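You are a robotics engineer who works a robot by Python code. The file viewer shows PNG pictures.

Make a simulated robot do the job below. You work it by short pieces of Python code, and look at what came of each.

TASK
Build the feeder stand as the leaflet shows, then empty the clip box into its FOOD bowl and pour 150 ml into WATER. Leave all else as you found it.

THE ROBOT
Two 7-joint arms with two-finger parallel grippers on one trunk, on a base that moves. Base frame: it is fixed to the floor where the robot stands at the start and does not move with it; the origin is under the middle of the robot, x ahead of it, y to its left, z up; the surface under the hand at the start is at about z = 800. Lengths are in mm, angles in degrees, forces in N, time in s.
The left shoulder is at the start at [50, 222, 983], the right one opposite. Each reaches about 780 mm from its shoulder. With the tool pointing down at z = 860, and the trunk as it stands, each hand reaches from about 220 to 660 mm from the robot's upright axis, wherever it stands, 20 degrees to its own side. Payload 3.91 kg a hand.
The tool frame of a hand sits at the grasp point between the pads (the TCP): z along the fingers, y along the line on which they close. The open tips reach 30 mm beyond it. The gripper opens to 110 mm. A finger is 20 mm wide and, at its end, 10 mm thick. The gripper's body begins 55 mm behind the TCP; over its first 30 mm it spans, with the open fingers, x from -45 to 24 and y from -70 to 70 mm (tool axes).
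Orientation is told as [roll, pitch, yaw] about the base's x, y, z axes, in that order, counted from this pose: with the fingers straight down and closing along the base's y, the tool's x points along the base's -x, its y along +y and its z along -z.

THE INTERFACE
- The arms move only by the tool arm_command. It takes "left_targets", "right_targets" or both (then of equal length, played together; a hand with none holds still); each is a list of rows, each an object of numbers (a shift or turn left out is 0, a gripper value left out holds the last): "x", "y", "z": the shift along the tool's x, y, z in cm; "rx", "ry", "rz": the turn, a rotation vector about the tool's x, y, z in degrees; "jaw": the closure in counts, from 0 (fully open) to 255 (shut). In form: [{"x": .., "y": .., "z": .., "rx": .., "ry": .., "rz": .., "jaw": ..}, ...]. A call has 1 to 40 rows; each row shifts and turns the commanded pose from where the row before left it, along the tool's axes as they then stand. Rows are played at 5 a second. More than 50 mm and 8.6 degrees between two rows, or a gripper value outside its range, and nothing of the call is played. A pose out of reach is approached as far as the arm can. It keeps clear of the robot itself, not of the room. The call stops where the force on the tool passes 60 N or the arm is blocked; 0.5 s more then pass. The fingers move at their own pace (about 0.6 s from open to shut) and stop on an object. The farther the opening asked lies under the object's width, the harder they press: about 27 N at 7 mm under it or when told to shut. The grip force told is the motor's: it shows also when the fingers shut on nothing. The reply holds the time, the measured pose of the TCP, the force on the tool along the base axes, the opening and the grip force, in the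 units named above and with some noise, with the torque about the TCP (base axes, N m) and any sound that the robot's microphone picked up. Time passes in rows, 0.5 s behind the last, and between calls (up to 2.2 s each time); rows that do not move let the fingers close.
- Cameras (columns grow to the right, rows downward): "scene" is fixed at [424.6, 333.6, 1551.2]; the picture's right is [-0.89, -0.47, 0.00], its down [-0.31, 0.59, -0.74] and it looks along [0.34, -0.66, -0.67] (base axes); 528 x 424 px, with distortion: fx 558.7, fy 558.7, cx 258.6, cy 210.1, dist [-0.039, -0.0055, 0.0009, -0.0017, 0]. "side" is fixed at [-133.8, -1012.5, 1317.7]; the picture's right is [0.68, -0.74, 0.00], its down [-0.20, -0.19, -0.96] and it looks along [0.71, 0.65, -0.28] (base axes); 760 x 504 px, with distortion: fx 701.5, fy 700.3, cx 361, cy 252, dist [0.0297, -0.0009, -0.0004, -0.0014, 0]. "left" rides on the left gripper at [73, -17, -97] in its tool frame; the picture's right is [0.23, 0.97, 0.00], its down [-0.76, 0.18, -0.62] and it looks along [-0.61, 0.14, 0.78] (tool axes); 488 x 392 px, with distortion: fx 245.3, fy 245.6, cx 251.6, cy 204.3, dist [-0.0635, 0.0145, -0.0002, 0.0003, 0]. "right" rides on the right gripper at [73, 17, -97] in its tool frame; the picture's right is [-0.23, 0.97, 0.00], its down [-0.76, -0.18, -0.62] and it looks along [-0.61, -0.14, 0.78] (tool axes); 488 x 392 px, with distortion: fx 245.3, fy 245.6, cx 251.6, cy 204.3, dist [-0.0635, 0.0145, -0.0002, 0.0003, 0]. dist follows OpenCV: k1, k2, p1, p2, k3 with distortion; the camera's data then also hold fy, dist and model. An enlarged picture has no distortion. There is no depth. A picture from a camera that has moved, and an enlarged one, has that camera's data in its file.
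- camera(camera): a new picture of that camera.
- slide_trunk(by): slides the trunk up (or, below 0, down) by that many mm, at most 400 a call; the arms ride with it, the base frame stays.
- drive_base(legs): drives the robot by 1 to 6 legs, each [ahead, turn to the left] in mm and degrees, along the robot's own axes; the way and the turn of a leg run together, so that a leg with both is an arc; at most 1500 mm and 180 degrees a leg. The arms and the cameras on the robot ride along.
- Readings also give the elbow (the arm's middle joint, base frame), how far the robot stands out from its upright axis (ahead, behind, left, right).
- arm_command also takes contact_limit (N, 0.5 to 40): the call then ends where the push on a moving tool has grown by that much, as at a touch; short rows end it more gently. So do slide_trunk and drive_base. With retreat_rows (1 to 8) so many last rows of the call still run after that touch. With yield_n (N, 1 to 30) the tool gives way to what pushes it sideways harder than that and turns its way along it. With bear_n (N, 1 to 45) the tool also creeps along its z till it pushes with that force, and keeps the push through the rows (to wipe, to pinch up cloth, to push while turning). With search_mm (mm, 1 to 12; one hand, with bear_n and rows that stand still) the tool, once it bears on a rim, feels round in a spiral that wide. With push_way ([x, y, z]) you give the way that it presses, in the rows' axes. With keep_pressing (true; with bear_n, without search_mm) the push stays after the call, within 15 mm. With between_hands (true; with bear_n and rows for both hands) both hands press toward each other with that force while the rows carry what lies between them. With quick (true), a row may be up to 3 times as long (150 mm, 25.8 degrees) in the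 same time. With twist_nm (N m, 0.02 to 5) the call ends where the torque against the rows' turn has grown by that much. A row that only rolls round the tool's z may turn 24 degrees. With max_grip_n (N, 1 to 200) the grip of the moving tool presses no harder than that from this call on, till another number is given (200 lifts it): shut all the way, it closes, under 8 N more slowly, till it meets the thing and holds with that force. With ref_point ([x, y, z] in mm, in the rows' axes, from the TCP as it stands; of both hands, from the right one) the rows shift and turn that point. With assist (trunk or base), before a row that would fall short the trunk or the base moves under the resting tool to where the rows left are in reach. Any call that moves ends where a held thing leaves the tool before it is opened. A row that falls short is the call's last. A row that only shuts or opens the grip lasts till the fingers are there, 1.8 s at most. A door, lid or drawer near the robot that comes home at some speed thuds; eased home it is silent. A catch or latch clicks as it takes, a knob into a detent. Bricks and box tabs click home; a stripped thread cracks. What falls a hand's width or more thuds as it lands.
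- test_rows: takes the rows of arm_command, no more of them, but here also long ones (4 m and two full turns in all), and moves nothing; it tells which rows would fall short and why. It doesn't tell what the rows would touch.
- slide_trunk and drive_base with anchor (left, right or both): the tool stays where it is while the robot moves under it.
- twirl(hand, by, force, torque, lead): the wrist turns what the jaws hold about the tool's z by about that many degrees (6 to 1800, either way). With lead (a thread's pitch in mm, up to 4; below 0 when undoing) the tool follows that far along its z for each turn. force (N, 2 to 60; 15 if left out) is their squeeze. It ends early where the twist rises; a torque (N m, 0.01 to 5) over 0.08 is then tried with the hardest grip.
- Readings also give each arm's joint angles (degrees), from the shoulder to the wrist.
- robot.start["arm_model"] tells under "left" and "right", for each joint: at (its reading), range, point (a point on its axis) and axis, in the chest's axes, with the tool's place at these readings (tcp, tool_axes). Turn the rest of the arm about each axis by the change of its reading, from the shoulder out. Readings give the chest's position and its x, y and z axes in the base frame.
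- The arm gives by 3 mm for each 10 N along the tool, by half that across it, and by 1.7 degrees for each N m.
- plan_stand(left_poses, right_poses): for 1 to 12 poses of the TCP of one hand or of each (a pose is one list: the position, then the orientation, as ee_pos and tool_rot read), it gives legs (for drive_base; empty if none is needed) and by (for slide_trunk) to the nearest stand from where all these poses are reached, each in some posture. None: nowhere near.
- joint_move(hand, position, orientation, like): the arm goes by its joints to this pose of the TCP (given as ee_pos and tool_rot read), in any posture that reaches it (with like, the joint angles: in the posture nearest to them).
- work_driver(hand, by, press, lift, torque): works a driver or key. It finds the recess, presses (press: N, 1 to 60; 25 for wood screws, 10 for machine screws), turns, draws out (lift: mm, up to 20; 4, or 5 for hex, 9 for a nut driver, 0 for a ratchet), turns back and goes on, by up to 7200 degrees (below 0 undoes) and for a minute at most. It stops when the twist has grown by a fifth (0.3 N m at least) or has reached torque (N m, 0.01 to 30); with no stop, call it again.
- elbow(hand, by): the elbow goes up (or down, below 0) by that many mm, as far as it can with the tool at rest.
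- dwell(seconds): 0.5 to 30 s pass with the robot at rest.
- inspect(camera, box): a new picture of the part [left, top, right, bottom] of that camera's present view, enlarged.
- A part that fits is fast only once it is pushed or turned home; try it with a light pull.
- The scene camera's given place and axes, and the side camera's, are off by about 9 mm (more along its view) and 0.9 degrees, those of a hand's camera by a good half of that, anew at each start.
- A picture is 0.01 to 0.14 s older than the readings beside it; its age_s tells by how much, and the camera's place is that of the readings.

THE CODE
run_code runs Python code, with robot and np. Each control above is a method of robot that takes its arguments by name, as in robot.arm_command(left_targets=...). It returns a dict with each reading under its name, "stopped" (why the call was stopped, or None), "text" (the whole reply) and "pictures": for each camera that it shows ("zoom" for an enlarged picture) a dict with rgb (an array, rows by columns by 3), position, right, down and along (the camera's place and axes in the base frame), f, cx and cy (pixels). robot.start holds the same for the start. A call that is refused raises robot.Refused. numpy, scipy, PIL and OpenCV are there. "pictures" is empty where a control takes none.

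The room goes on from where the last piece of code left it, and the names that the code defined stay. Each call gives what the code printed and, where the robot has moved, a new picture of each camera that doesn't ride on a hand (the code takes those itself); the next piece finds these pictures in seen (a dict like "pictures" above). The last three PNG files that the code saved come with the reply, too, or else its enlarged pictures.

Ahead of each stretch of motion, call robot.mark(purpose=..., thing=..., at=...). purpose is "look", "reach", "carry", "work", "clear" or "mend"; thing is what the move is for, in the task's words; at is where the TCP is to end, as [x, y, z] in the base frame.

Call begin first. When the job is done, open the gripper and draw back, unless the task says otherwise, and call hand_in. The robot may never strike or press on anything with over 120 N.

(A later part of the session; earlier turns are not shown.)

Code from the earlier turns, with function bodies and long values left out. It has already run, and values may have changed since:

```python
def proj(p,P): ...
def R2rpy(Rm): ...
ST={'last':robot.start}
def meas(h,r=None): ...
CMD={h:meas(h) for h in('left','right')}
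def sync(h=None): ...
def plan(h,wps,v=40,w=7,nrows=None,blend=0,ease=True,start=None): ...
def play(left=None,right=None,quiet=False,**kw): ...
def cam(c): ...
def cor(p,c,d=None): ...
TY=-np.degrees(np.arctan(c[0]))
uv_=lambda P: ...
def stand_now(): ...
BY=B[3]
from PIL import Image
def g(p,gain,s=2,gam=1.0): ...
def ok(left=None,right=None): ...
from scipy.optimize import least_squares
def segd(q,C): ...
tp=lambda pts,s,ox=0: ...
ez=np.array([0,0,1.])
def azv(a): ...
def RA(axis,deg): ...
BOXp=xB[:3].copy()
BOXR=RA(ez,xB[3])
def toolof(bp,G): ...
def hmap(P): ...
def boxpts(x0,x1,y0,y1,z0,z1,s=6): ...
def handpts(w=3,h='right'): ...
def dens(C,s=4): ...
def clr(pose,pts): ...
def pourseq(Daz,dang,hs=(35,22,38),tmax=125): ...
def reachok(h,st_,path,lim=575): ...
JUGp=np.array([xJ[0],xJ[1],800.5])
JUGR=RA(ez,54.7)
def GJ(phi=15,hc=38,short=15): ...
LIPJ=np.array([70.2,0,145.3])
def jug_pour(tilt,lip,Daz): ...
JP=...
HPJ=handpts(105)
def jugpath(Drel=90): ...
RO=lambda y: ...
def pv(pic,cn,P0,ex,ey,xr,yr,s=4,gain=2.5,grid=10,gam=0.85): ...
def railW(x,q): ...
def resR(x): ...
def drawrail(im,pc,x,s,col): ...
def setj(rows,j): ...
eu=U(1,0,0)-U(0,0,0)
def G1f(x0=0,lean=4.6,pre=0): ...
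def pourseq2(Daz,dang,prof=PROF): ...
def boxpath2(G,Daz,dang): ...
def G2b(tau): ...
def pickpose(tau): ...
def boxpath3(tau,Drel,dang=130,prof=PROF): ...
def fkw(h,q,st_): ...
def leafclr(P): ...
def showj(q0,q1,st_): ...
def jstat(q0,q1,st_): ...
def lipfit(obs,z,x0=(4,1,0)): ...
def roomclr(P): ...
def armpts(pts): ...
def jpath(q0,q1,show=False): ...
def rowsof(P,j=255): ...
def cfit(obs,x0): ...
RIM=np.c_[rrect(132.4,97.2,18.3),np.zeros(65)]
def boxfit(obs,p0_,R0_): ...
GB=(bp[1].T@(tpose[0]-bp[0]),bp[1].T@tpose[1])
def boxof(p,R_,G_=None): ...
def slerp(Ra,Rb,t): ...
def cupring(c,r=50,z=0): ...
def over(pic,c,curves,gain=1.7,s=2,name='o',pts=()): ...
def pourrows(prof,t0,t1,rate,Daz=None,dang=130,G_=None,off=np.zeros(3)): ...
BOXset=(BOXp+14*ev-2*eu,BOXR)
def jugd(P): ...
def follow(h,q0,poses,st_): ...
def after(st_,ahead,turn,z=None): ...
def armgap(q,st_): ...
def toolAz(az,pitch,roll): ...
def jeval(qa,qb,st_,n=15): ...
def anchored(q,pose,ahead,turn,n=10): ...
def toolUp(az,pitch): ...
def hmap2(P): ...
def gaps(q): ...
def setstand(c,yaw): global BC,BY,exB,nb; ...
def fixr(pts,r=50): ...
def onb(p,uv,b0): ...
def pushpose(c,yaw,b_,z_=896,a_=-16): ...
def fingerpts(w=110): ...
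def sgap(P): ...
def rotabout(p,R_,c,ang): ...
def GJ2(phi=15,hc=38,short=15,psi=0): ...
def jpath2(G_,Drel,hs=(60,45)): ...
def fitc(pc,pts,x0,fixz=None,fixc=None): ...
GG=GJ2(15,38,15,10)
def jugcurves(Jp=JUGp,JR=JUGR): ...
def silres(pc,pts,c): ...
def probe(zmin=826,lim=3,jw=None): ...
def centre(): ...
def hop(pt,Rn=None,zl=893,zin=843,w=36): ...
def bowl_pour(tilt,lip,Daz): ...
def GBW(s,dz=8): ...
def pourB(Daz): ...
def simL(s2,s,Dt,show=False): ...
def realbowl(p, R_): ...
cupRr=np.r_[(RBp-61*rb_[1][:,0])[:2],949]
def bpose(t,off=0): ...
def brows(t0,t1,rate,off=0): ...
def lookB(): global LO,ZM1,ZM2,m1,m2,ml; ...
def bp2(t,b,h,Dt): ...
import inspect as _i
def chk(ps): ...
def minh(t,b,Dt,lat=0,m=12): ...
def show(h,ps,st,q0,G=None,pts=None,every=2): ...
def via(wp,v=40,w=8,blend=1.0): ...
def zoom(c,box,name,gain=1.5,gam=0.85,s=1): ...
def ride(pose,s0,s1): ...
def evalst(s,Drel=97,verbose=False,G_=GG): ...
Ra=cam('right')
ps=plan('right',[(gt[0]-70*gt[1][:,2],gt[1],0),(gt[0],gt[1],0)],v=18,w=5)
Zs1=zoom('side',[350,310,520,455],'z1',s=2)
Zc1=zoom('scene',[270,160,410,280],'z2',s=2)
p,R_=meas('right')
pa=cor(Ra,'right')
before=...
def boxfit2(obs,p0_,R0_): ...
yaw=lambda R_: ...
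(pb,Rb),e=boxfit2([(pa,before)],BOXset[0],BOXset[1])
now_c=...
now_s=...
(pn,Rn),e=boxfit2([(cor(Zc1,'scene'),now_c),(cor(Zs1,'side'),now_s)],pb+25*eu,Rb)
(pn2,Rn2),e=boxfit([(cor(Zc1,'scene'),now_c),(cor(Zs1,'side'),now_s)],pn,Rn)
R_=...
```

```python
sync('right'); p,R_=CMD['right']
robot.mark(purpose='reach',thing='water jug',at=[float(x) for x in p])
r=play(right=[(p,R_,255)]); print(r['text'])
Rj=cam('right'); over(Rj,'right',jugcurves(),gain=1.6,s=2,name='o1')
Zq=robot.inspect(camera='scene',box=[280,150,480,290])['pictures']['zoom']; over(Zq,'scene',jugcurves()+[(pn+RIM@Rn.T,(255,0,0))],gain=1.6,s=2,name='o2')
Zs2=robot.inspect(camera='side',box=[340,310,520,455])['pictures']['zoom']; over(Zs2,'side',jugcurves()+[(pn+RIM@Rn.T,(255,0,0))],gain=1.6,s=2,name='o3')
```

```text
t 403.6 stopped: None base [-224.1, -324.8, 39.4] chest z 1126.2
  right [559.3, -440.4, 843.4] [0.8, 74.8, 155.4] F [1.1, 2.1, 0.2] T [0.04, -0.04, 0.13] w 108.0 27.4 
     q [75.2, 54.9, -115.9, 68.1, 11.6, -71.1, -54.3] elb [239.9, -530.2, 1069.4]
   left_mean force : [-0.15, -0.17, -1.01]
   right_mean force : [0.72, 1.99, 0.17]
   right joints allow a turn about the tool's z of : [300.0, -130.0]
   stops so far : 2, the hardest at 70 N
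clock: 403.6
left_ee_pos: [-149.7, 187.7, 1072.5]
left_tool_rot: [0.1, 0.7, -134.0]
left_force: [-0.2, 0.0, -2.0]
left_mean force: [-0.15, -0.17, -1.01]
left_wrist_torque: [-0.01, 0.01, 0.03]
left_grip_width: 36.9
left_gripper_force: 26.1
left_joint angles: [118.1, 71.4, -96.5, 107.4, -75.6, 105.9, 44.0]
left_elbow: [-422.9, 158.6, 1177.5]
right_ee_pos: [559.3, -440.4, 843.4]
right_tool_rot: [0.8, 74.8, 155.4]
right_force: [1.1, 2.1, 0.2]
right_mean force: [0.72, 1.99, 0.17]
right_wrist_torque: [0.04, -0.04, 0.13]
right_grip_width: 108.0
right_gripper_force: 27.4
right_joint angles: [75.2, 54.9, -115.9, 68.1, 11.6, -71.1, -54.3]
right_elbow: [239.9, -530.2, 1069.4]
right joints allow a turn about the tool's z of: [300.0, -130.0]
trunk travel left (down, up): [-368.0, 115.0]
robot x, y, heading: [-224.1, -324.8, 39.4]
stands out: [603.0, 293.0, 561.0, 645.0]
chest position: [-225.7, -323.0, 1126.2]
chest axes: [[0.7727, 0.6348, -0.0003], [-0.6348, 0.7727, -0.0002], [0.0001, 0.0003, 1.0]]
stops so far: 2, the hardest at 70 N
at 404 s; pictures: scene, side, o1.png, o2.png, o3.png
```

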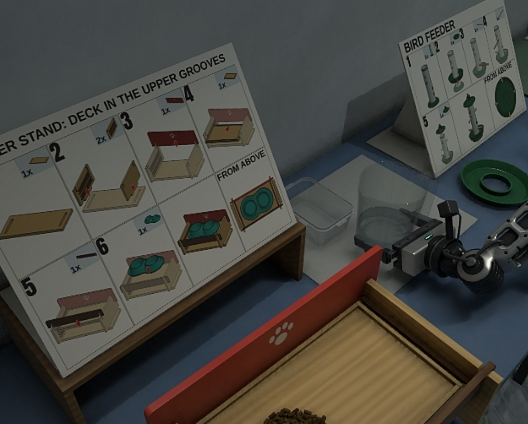

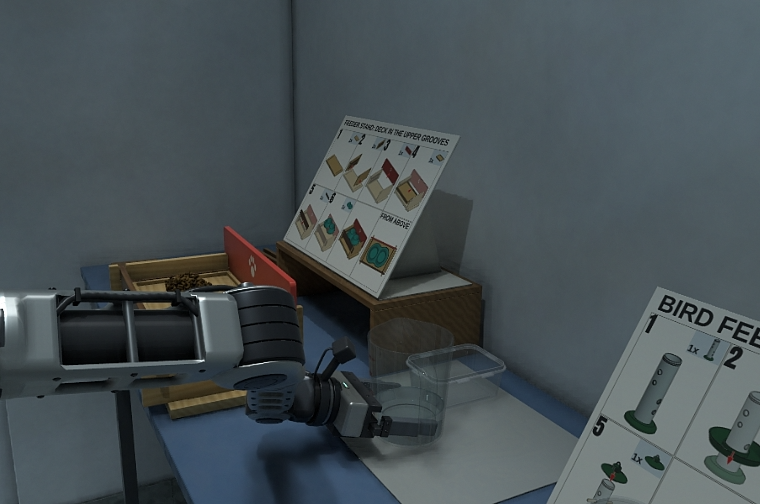

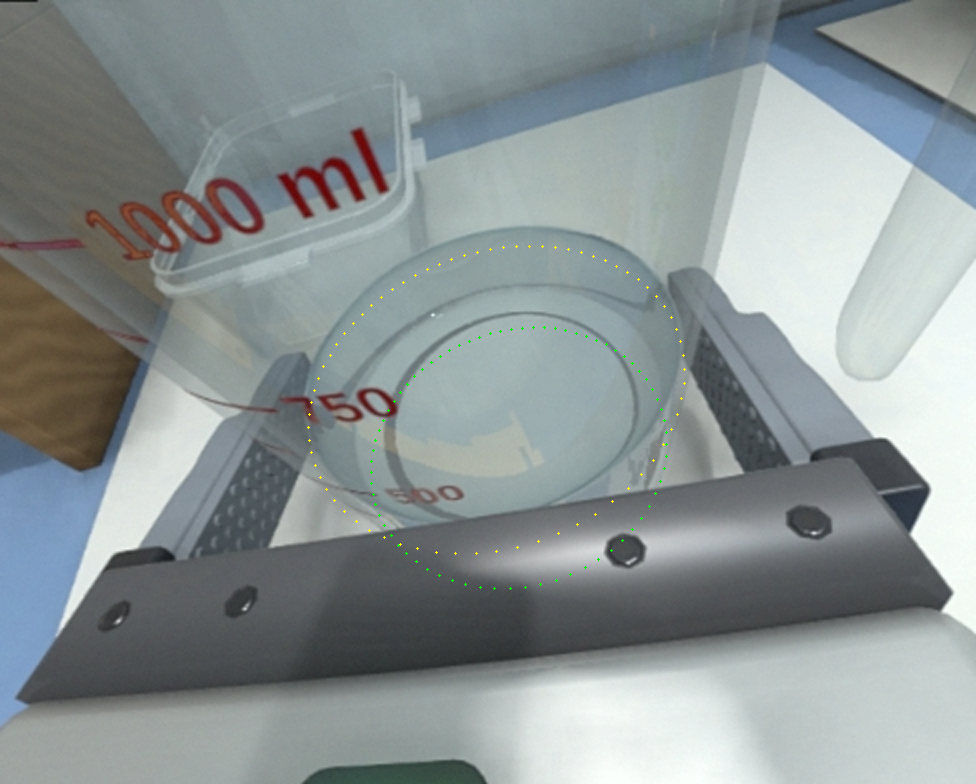

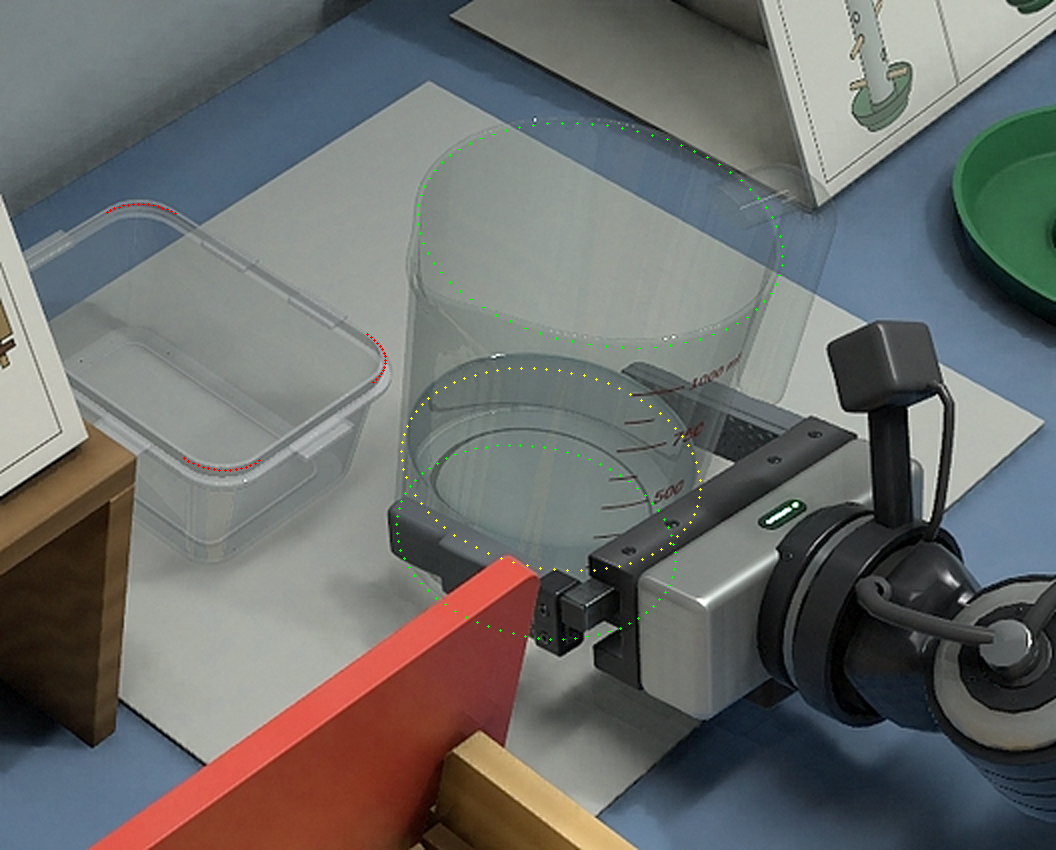

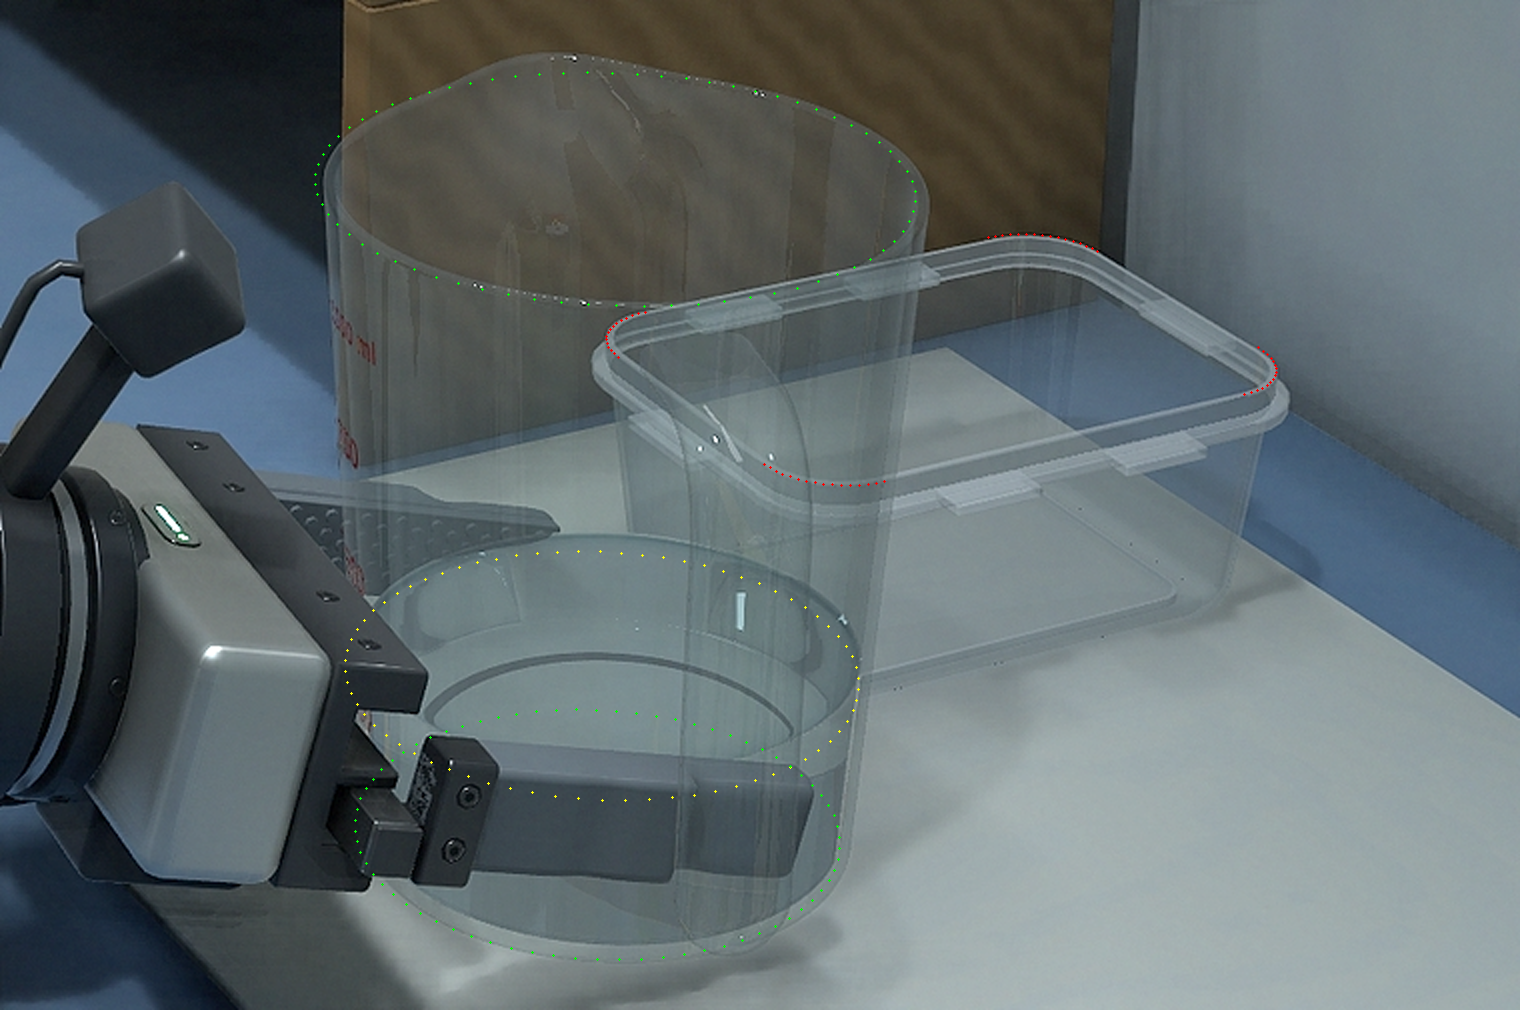

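```python
sync(); st=stand_now(); qr=np.array(ST['last']['right_joint angles'])
p,R_=CMD['right']; JUGp2=JUGp+2.0*eu
GJm=(JUGR.T@(p-JUGp2),JUGR.T@R_); gpick=(p.copy(),R_.copy())
print(GJm[0],GG[0])
DJ=BY+97; D=azv(DJ)
def jp(t,b,h,G_=None,lat=0): return toolof(jug_pour(t,cupRr-b*D+lat*np.cross(ez,D)+[0,0,h],DJ),G_ or GJm)
def showj(ps,every=1):
    fo=follow('right',qr,[p[:2] for p in ps],st)
    for i,(p,(q,ap)) in enumerate(zip(ps,fo)):
        if i%every and i<len(ps)-1: continue
        b=boxof(p[0],p[1],GJm); PJ=b[0]+JP@b[1].T; P=p[0]+HPJ@p[1].T
        print(i,uv_(p[0]).round(0),q.round(0),'tilt',round(np.degrees(np.arccos(b[1][2,2]))),'jug',roomclr(PJ)[:2],round((PJ[:,2]-hmap(PJ)).min()),sgap(PJ),'hand',round((P[:,2]-hmap(P)).min()),min(sgap(P).values()))
wp=[(p+[0,0,25],R_),(p+[0,0,130]-40*eu,R_),jp(15,125,165),jp(40,60,110),jp(58,26,66)]
ps=plan('right',[(a,b,255) for a,b in wp],v=24,w=5,blend=1.5); showj(ps,2); print(len(ps))
showj([jp(64,22,54),jp(70,22,44),jp(76,22,36),jp(80,22,32)])
```

```text
[-3.3 16.3 42.9] [-2.5 14.3 41.9]
code278:12: RuntimeWarning: invalid value encountered in arccos
  print(i,uv_(p[0]).round(0),q.round(0),'tilt',round(np.degrees(np.arccos(b[1][2,2]))),'jug',roomclr(PJ)[:2],round((PJ[:,2]-hmap(PJ)).min()),sgap(PJ),'hand',round((P[:,2]-hmap(P)).min()),min(sgap(P).values()))
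Traceback (most recent call last):
  File "code278", line 14, in <module>
    ps=plan('right',[(a,b,255) for a,b in wp],v=24,w=5,blend=1.5); showj(ps,2); print(len(ps))
                                                                   ~~~~~^^^^^^
  File "code278", line 12, in showj
    print(i,uv_(p[0]).round(0),q.round(0),'tilt',round(np.degrees(np.arccos(b[1][2,2]))),'jug',roomclr(PJ)[:2],round((PJ[:,2]-hmap(PJ)).min()),sgap(PJ),'hand',round((P[:,2]-hmap(P)).min()),min(sgap(P).values()))
                                                 ~~~~~^^^^^^^^^^^^^^^^^^^^^^^^^^^^^^^^^^
ValueError: cannot convert float NaN to integer
at 404 s; pictures: none, as the robot has not moved
```

```python
def showj(ps,every=1):
    fo=follow('right',qr,[p[:2] for p in ps],st)
    for i,(p,(q,ap)) in enumerate(zip(ps,fo)):
        if i%every and i<len(ps)-1: continue
        b=boxof(p[0],p[1],GJm); PJ=b[0]+JP@b[1].T; P=p[0]+HPJ@p[1].T
        print(i,uv_(p[0]).round(0),q.round(0),'tilt',round(np.degrees(np.arccos(min(1,b[1][2,2])))),'jug',roomclr(PJ)[:2],round((PJ[:,2]-hmap(PJ)).min()),min(sgap(PJ).items(),key=lambda t:t[1]),'hand',round((P[:,2]-hmap(P)).min()),min(sgap(P).values()))
showj(ps,2); print(len(ps))
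showj([jp(64,22,54),jp(70,22,44),jp(76,22,36),jp(80,22,32)])
for t in (60,64,68,72,76,80):
    o=[]
    for b in (10,20,30):
        for h in range(0,120,2):
            bb=jug_pour(t,cupRr-b*D+[0,0,h],DJ); PJ=bb[0]+JP@bb[1].T
            if (PJ[:,2]-hmap(PJ)).min()>8 and min(sgap(PJ).values())>=8: o.append(h); break
    print(t,o)
```

```text
0 [ 673. -232.  856.] [  77.   56. -116.   70.   12.  -72.  -56.] tilt 0 jug [200, 999] 13 ('red', 140) hand 27 91
2 [ 661. -232.  900.] [  83.   61. -115.   80.   12.  -77.  -61.] tilt 0 jug [213, 999] 57 ('red', 135) hand 71 88
4 [ 644. -232.  943.] [  89.   65. -114.   89.   13.  -82.  -66.] tilt 0 jug [229, 999] 100 ('red', 130) hand 114 88
6 [ 620. -222.  976.] [  93.   67. -113.   96.   14.  -87.  -71.] tilt 1 jug [253, 999] 132 ('red', 115) hand 145 82
8 [ 585. -201.  994.] [  96.   66. -113.  103.   15.  -91.  -77.] tilt 5 jug [288, 999] 147 ('red', 87) hand 159 72
10 [ 548. -177. 1010.] [  98.   64. -112.  109.   16.  -95.  -82.] tilt 9 jug [325, 999] 159 ('red', 65) hand 171 50
12 [ 512. -154. 1025.] [ 100.   61. -111.  113.   19.  -98.  -87.] tilt 13 jug [362, 294] 171 ('red', 56) hand 184 57
14 [ 492. -134. 1032.] [ 101.   57. -111.  113.   22. -100.  -93.] tilt 19 jug [384, 272] 167 ('red', 54) hand 187 67
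16 [ 489. -118. 1031.] [ 102.   51. -112.  108.   26. -102. -100.] tilt 29 jug [388, 251] 117 ('red', 46) hand 179 53
18 [ 488. -102. 1028.] [ 102.   46. -114.  102.   29. -103. -108.] tilt 38 jug [391, 239] 80 ('red', 38) hand 96 41
20 [ 487.  -86. 1026.] [ 102.   41. -115.   96.   32. -104. -116.] tilt 48 jug [392, 230] 56 ('red', 32) hand 36 30
22 [ 486.  -72. 1023.] [ 102.   36. -117.   91.   34. -105. -123.] tilt 57 jug [394, 226] 41 ('red', 29) hand 25 22
23 [ 486.  -70. 1023.] [ 102.   35. -117.   90.   34. -105. -125.] tilt 58 jug [394, 225] 40 ('red', 29) hand 23 21
24
0 [ 485.  -64. 1024.] [ 103.   33. -119.   87.   36. -105. -129.] tilt 64 jug [395, 227] 38 ('red', 29) hand 21 20
1 [ 485.  -61. 1027.] [ 103.   31. -120.   84.   37. -106. -135.] tilt 70 jug [396, 229] 38 ('red', 30) hand 23 22
2 [ 485.  -57. 1032.] [ 103.   29. -122.   82.   38. -107. -141.] tilt 76 jug [396, 233] 39 ('red', 32) hand 26 26
3 [ 485.  -54. 1036.] [ 104.   27. -122.   80.   39. -107. -144.] tilt 80 jug [396, 236] 37 ('red', 34) hand 32 29
60 [38, 36, 30]
64 [32, 26, 22]
68 [22, 20, 16]
72 [14, 12, 10]
76 [8, 6, 6]
80 [6, 6, 6]
at 404 s; pictures: none, as the robot has not moved
```

```python
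p,R_=gpick
robot.mark(purpose='carry',thing='water jug',at=[float(x) for x in jp(58,26,66)[0]])
ps=plan('right',[(p+[0,0,25],R_,255),(p+[0,0,90]-20*eu,R_,255)],v=20,w=5,blend=1)
ps=ps+[ps[-1]]*2
r=play(right=ps)
def jugnow():
    p,R_=meas('right'); return boxof(p,R_,GJm)
def lookJ(sc=[280,100,480,290],sd=[320,240,520,420],extra=[]):
    global Rj,Zq,Zs2
    b=jugnow(); cur=jugcurves(b[0],b[1])+extra; pts=[b[0]+b[1]@LIPJ]
    Rj=cam('right'); over(Rj,'right',cur,gain=1.6,s=2,name='o1',pts=pts)
    Zq=robot.inspect(camera='scene',box=sc)['pictures']['zoom']; over(Zq,'scene',cur,gain=1.6,s=2,name='o2',pts=pts)
    Zs2=robot.inspect(camera='side',box=sd)['pictures']['zoom']; over(Zs2,'side',cur,gain=1.6,s=2,name='o3',pts=pts)
lookJ()
```

```text
t 405.5 stopped: None base [-224.1, -324.8, 39.4] chest z 1125.8
  right [540.7, -433.6, 933.0] [0.8, 74.5, 155.2] F [-0.5, 0.2, -4.8] T [0.03, 0.07, 0.01] w 108.0 26.9 
     q [87.9, 63.9, -114.7, 85.1, 13.7, -79.8, -65.3] elb [232.6, -567.7, 1109.2]
   left_mean force : [0.38, -0.37, -0.84]
   right_mean force : [0.31, 0.02, -4.06]
   right joints allow a turn about the tool's z of : [360.0, -120.0]
   stops so far : 2, the hardest at 70 N
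at 406 s; pictures: scene, side, o1.png, o2.png, o3.png
```

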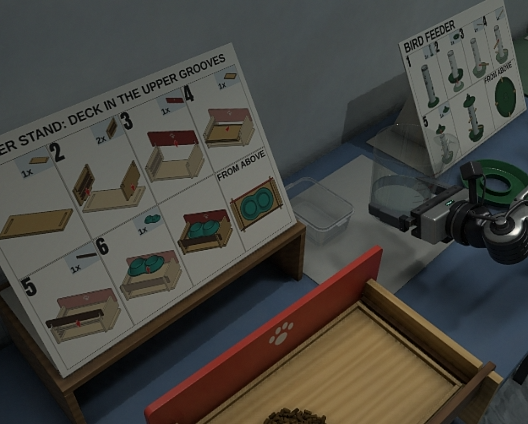

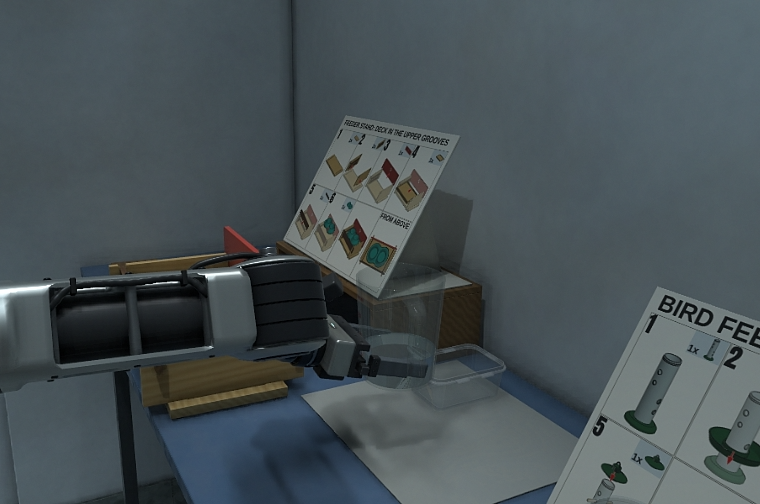

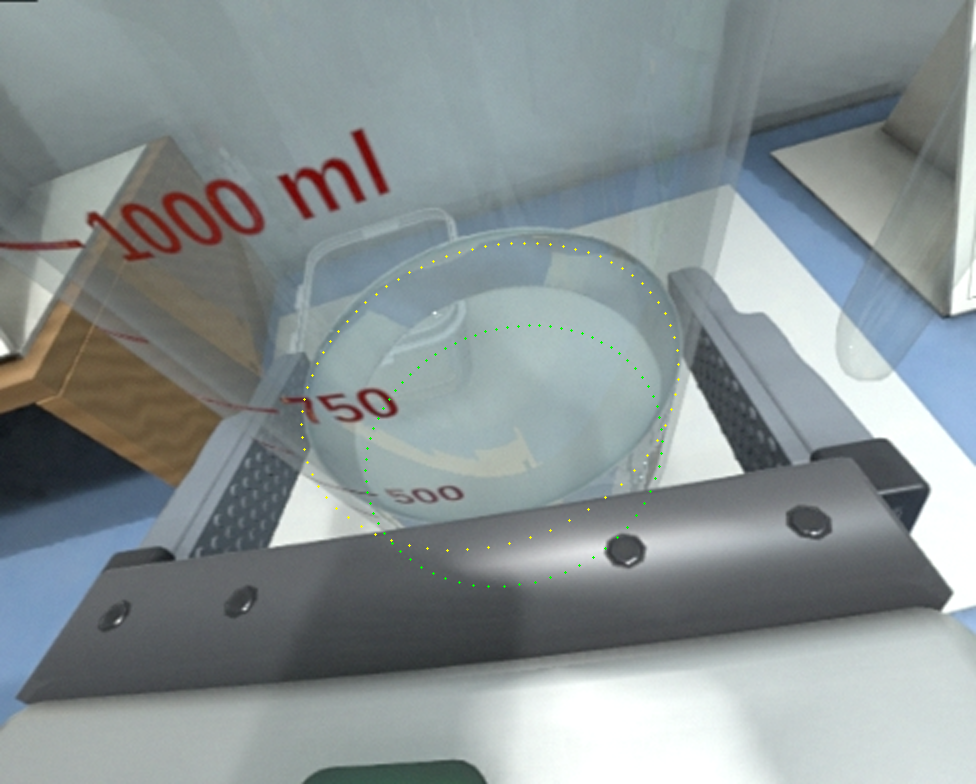

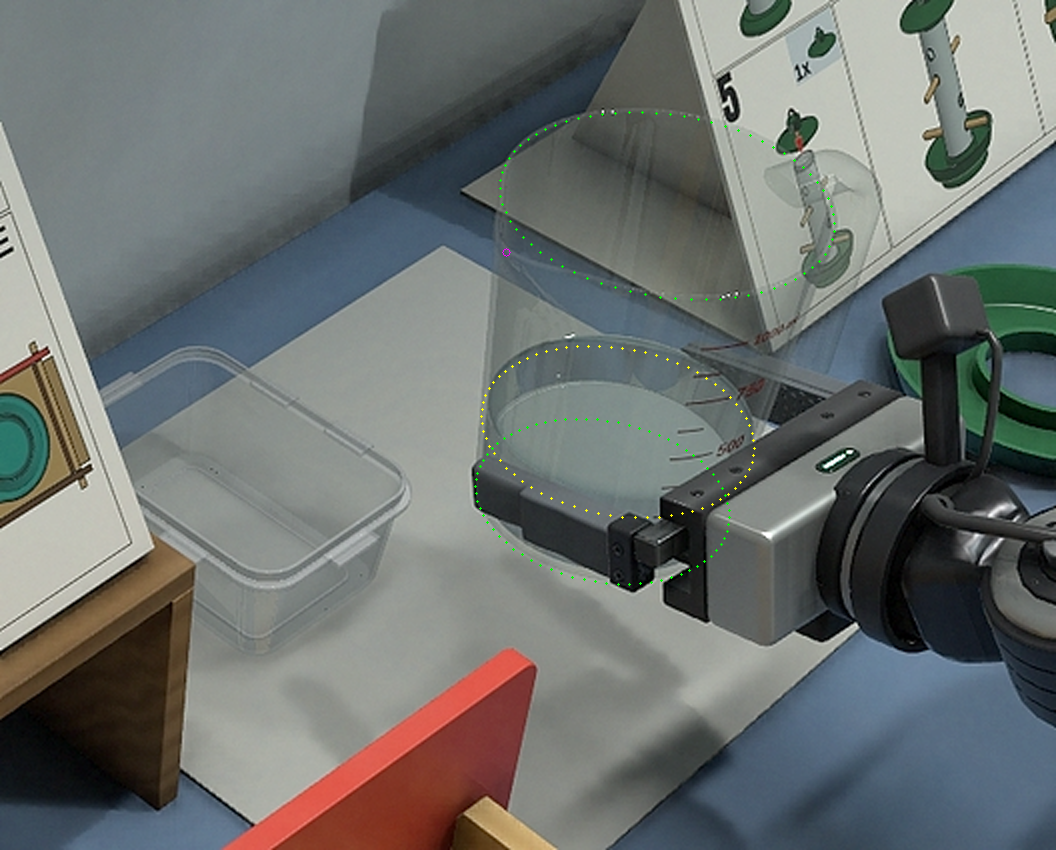

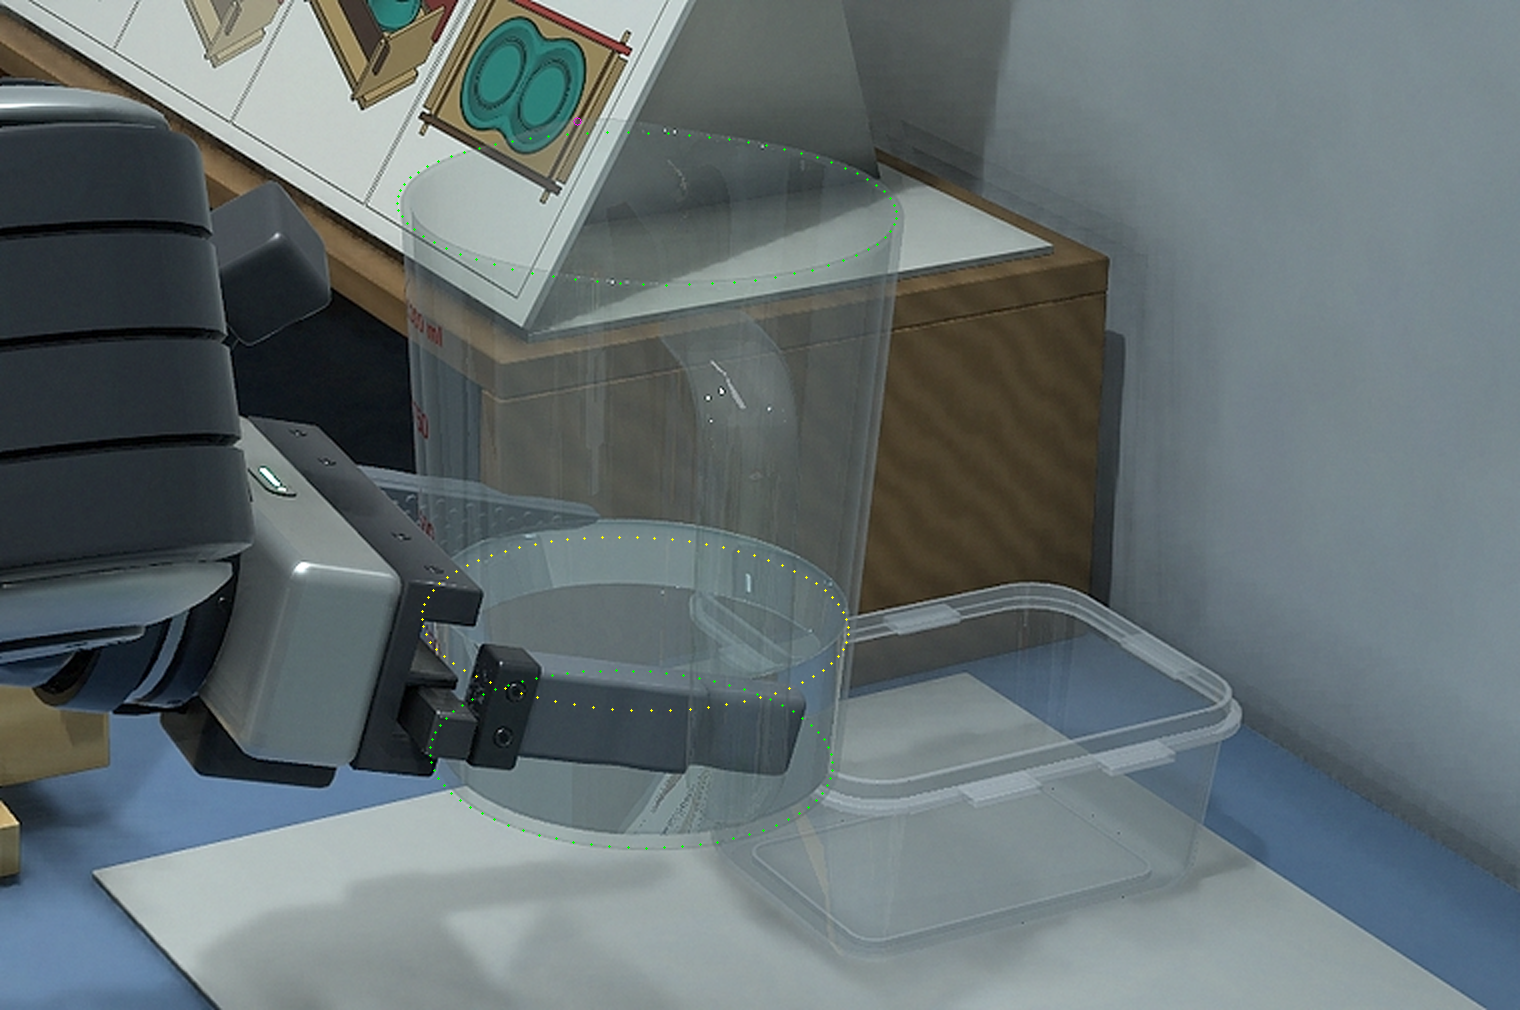

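```python
sync(); st=stand_now(); qr=np.array(ST['last']['right_joint angles']); p,R_=gpick
wp=[(p+[0,0,135]-50*eu,R_),jp(15,125,165),jp(38,62,112),jp(55,27,72)]
ps=plan('right',[(a,b,255) for a,b in wp],v=22,w=4.5,blend=1.5); showj(ps,3)
if ok(right=ps):
    robot.mark(purpose='carry',thing='water jug',at=[float(x) for x in ps[-1][0]])
    r=play(right=ps)
    r=robot.dwell(seconds=4); ST['last']=r; print(r['right_mean force'],r['right_wrist_torque'])
    W0=np.array(r['right_mean force'])
    b=jugnow(); lip=b[0]+b[1]@LIPJ; print('lip',((lip-cupRr)@RA(ez,DJ)).round(1),'tilt',np.degrees(np.arccos(b[1][2,2])).round(2))
    lookJ(sc=[270,200,528,424],sd=[130,130,370,340],extra=[(cupring(cupRr,49.5),(0,255,255)),(cupring(cupRr,41.5,-42),(255,0,255))])
```

```text
0 [ 647. -232.  943.] [  89.   65. -114.   88.   14.  -82.  -66.] tilt 0 jug [226, 999] 100 ('red', 131) hand 114 88
3 [ 606. -219.  985.] [  95.   67. -113.   99.   15.  -90.  -73.] tilt 2 jug [267, 999] 140 ('red', 109) hand 153 81
6 [ 556. -186. 1007.] [  98.   65. -113.  108.   16.  -94.  -80.] tilt 8 jug [317, 999] 157 ('red', 73) hand 170 58
9 [ 508. -151. 1027.] [ 101.   60. -112.  113.   19.  -98.  -87.] tilt 13 jug [367, 292] 173 ('red', 56) hand 186 61
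12 [ 489. -125. 1031.] [ 102.   53. -112.  110.   24. -101.  -96.] tilt 24 jug [387, 259] 138 ('red', 50) hand 182 59
15 [ 488. -102. 1026.] [ 102.   46. -114.  102.   29. -103. -107.] tilt 37 jug [390, 238] 79 ('red', 37) hand 96 39
18 [ 486.  -79. 1023.] [ 102.   39. -116.   94.   33. -104. -118.] tilt 50 jug [393, 226] 47 ('red', 30) hand 29 24
20 [ 486.  -71. 1022.] [ 102.   36. -117.   91.   34. -104. -122.] tilt 55 jug [394, 225] 39 ('red', 29) hand 22 20
every row is in reach
t 410.3 stopped: None base [-224.1, -324.8, 39.4] chest z 1126.0
  right [434.9, -228.5, 1020.7] [70.8, 31.1, -122.3] F [-0.6, 1.0, -4.6] T [-0.02, 0.11, -0.04] w 108.0 26.7 
     q [101.3, 36.8, -116.0, 91.4, 32.6, -104.6, -121.9] elb [247.6, -432.6, 1167.7]
   right joints allow a turn about the tool's z of : [360.0, -60.0]
   stops so far : 2, the hardest at 70 N
[0.04, -0.02, -4.39] [-0.03, 0.06, 0.02]
lip [-28.6   0.6  70.5] tilt 54.88
at 414 s; pictures: scene, side, o1.png, o2.png, o3.png
```

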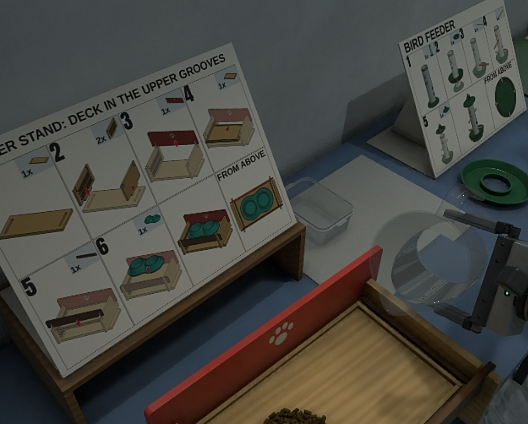

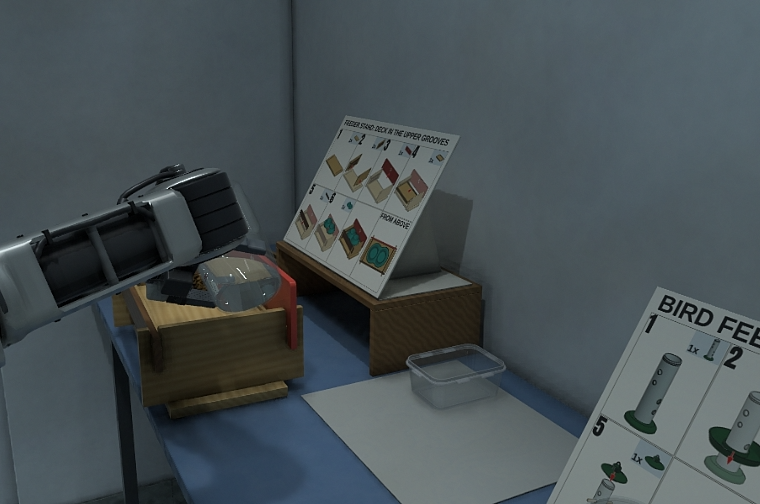

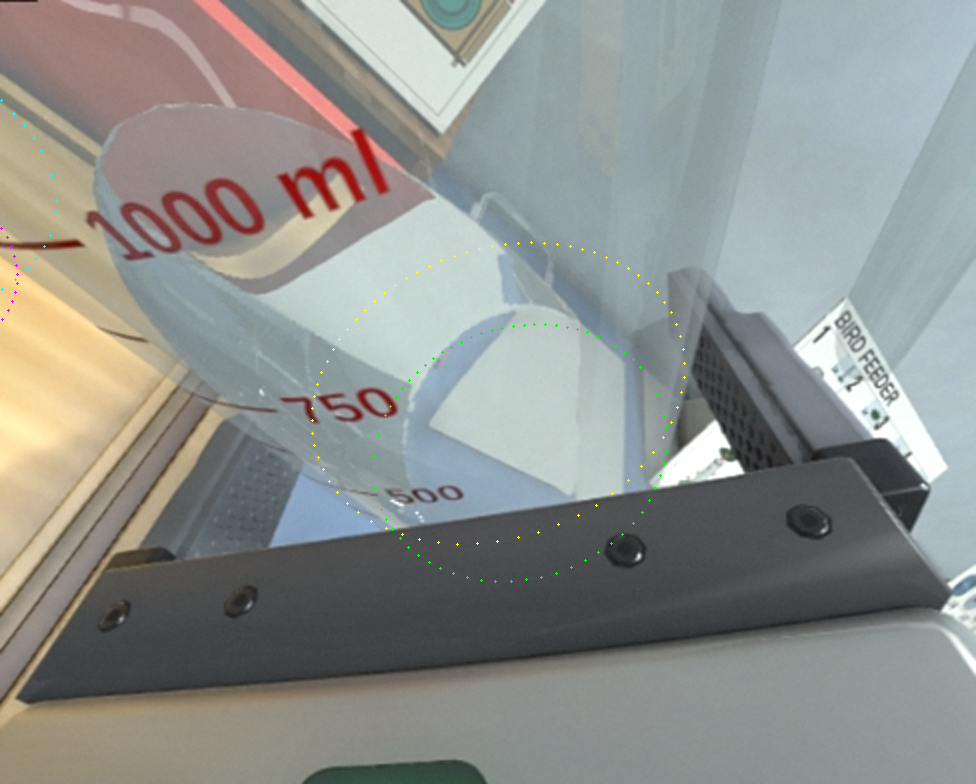

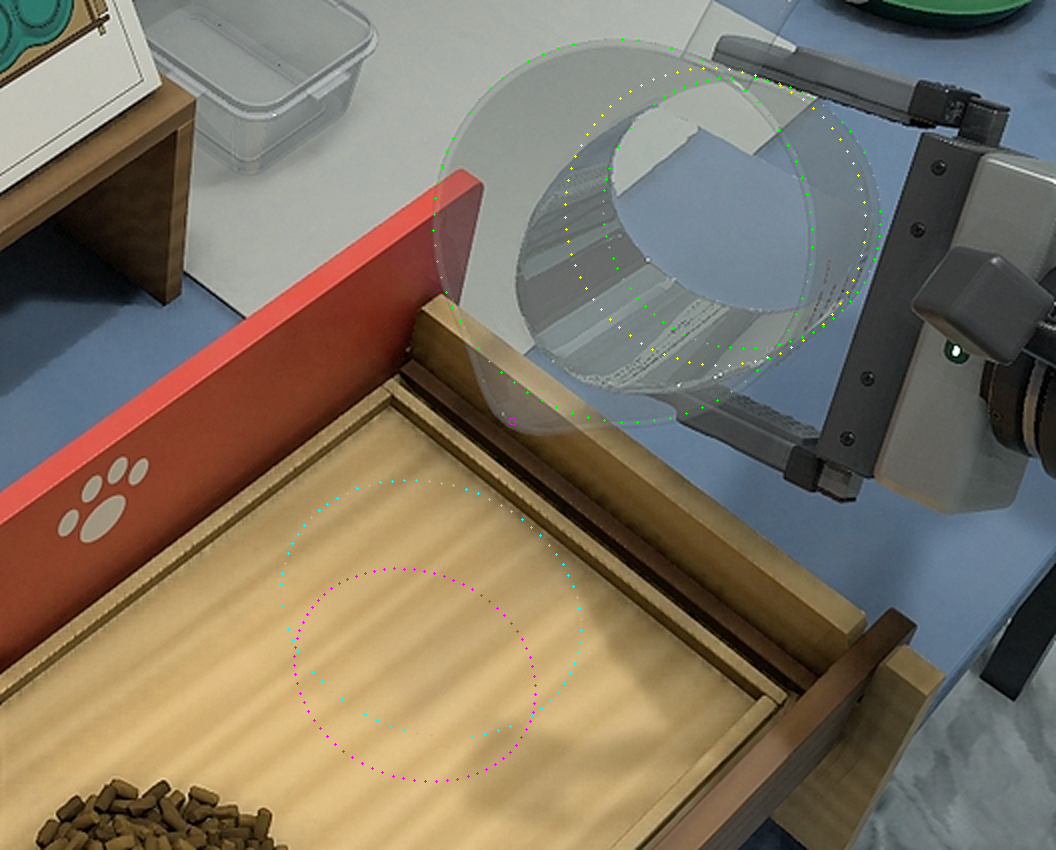

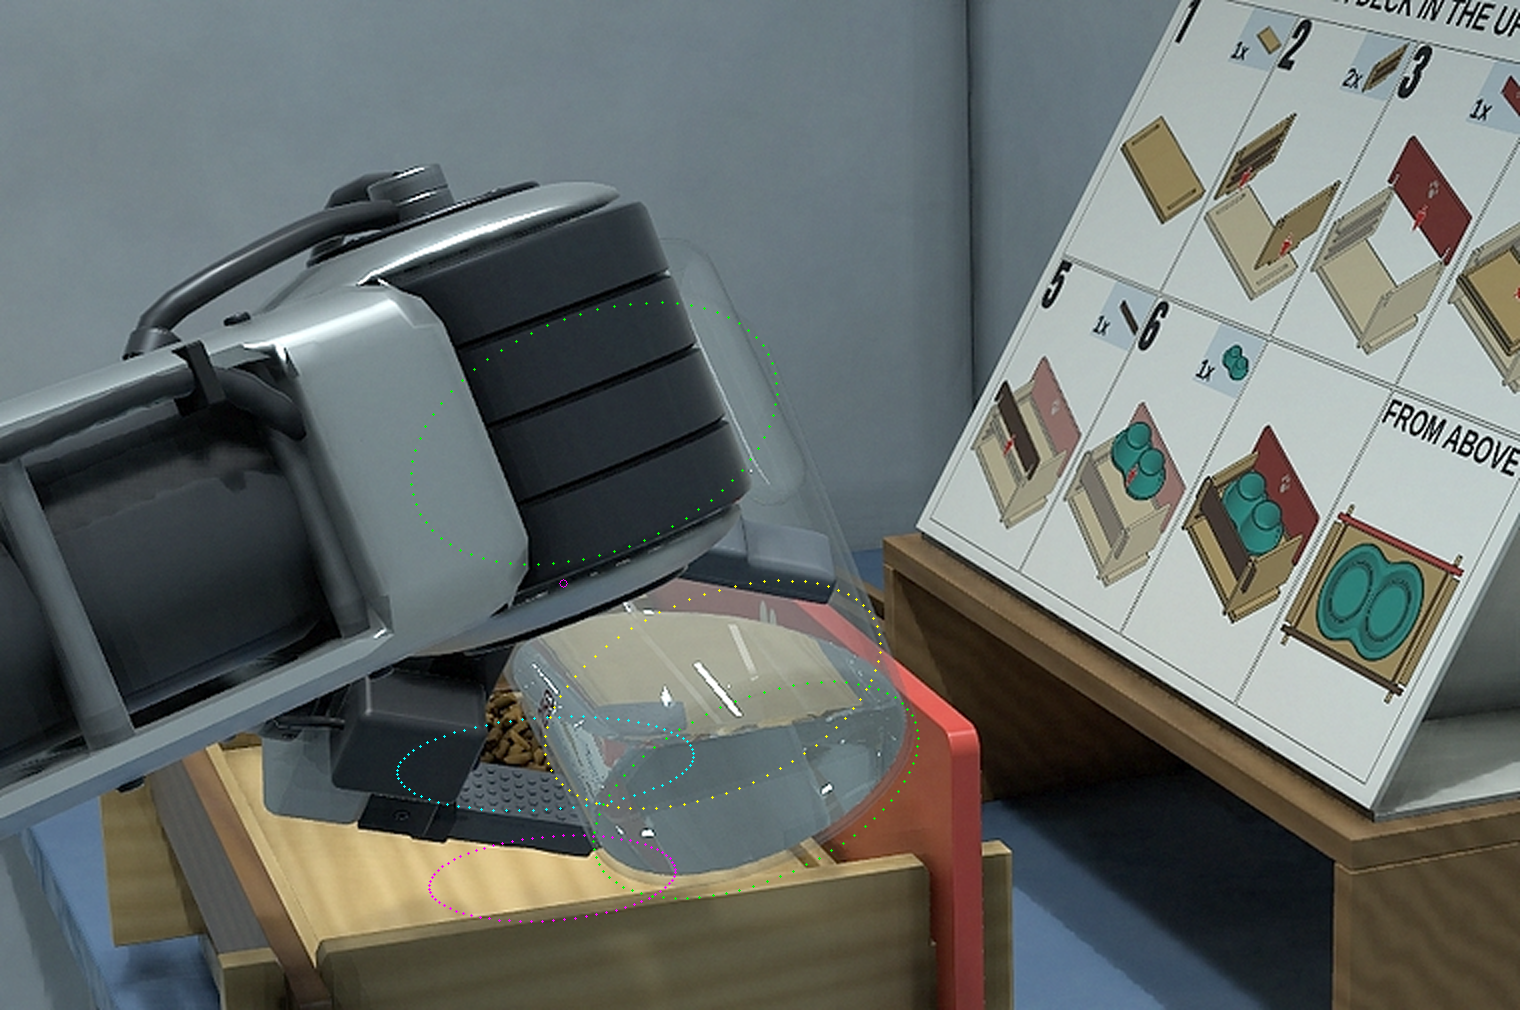

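```python
xs,ys,zs=np.meshgrid(np.arange(-70,72,1.)+.5,np.arange(-60,60,1.)+.5,np.arange(4,145,1.)+.5,indexing='ij')
rr=np.hypot(xs,ys); rin=48.3+0.0654*(zs-1.5); az_=np.degrees(np.abs(np.arctan2(ys,xs)))
ins=rr<rin+11*np.clip(1-az_/30,0,1)*np.clip((zs-112)/33,0,1); VX,VZ=xs[ins],zs[ins]
print('vol at z',[(z,int((VZ<z).sum()/1000)) for z in (36,38,46,48)])
def keep(t,rl=68.5):
    s,c=np.sin(np.radians(t)),np.cos(np.radians(t)); return ((VZ*c-VX*s)<(145.3*c-rl*s)).sum()/1000
for t in range(62,84,2): print(t,round(keep(t)),round(keep(t,57.7)))
sync('right')
fb=lambda t:np.interp(t,[55,64,70,80],[27,22,20,19]); fh=lambda t:np.interp(t,[55,64,70,76,80],[72,52,40,30,26])
def jt(t): return (*jp(t,fb(t),fh(t)),255)
st=stand_now(); qr=np.array(ST['last']['right_joint angles']); showj([jt(t) for t in (58,62,66,70,74,78,80)])
```

```text
vol at z [(36, 246), (38, 262), (46, 327), (48, 344)]
62 227 349
64 189 308
66 154 268
68 121 230
70 92 194
72 66 160
74 44 129
76 25 99
78 11 74
80 2 50
82 0 30
0 [ 486.  -69. 1022.] [ 101.   35. -116.   90.   34. -105. -125.] tilt 58 jug [394, 225] 39 ('red', 29) hand 23 20
1 [ 485.  -66. 1022.] [ 102.   34. -117.   88.   35. -106. -128.] tilt 62 jug [395, 225] 37 ('red', 28) hand 20 19
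2 [ 485.  -63. 1022.] [ 102.   32. -118.   86.   35. -106. -132.] tilt 66 jug [395, 226] 35 ('red', 28) hand 19 18
3 [ 485.  -59. 1023.] [ 102.   31. -119.   84.   36. -107. -135.] tilt 70 jug [396, 227] 34 ('red', 29) hand 19 18
4 [ 485.  -56. 1025.] [ 102.   29. -120.   82.   37. -107. -139.] tilt 74 jug [396, 228] 34 ('red', 29) hand 19 19
5 [ 484.  -53. 1028.] [ 102.   28. -121.   81.   38. -107. -143.] tilt 78 jug [396, 231] 32 ('cup', 30) hand 21 21
6 [ 484.  -51. 1030.] [ 102.   27. -121.   80.   38. -107. -145.] tilt 80 jug [396, 233] 31 ('cup', 27) hand 22 23
at 414 s; pictures: none, as the robot has not moved
```

```python
TJ=55
CUR=[(cupring(cupRr,49.5),(0,255,255))]
def pourto(t,rate=1.0,hold=3):
    global TJ,Zq,Zs2
    n=max(1,int(np.ceil(abs(t-TJ)/rate))); ps=[jt(x) for x in np.linspace(TJ,t,n+1)[1:]]
    r=play(right=ps,quiet=True); TJ=t; snd=[l for l in r['text'].split('\n') if 'sound' in l or 'heard' in l]
    Z0=robot.inspect(camera='scene',box=[310,270,490,410])['pictures']['zoom']; over(Z0,'scene',CUR,gain=1.6,s=2,name='o1')
    r=robot.dwell(seconds=hold); ST['last']=r; snd+=[l for l in r['text'].split('\n') if 'sound' in l or 'heard' in l]
    b=jugnow(); lip=b[0]+b[1]@LIPJ
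    print('lip',((lip-cupRr)@RA(ez,DJ)).round(1),'tilt',np.degrees(np.arccos(b[1][2,2])).round(2),'F',r['right_mean force'],'poured by weight',round((r['right_mean force'][2]-W0[2])/9.81*1000),snd)
    Zq=robot.inspect(camera='scene',box=[310,270,490,410])['pictures']['zoom']; over(Zq,'scene',CUR,gain=1.6,s=2,name='o2')
    Zs2=robot.inspect(camera='side',box=[160,240,300,330])['pictures']['zoom']; over(Zs2,'side',CUR,gain=1.6,s=1,name='o3')
robot.mark(purpose='work',thing='150 ml of water into the WATER bowl',at=[float(x) for x in jt(66)[0]])
pourto(60)
```

```text
lip [-23.7   0.7  61.2] tilt 60.12 F [0.03, 0.02, -4.38] poured by weight 1 []
at 421 s; pictures: scene, side, o1.png, o2.png, o3.png
```

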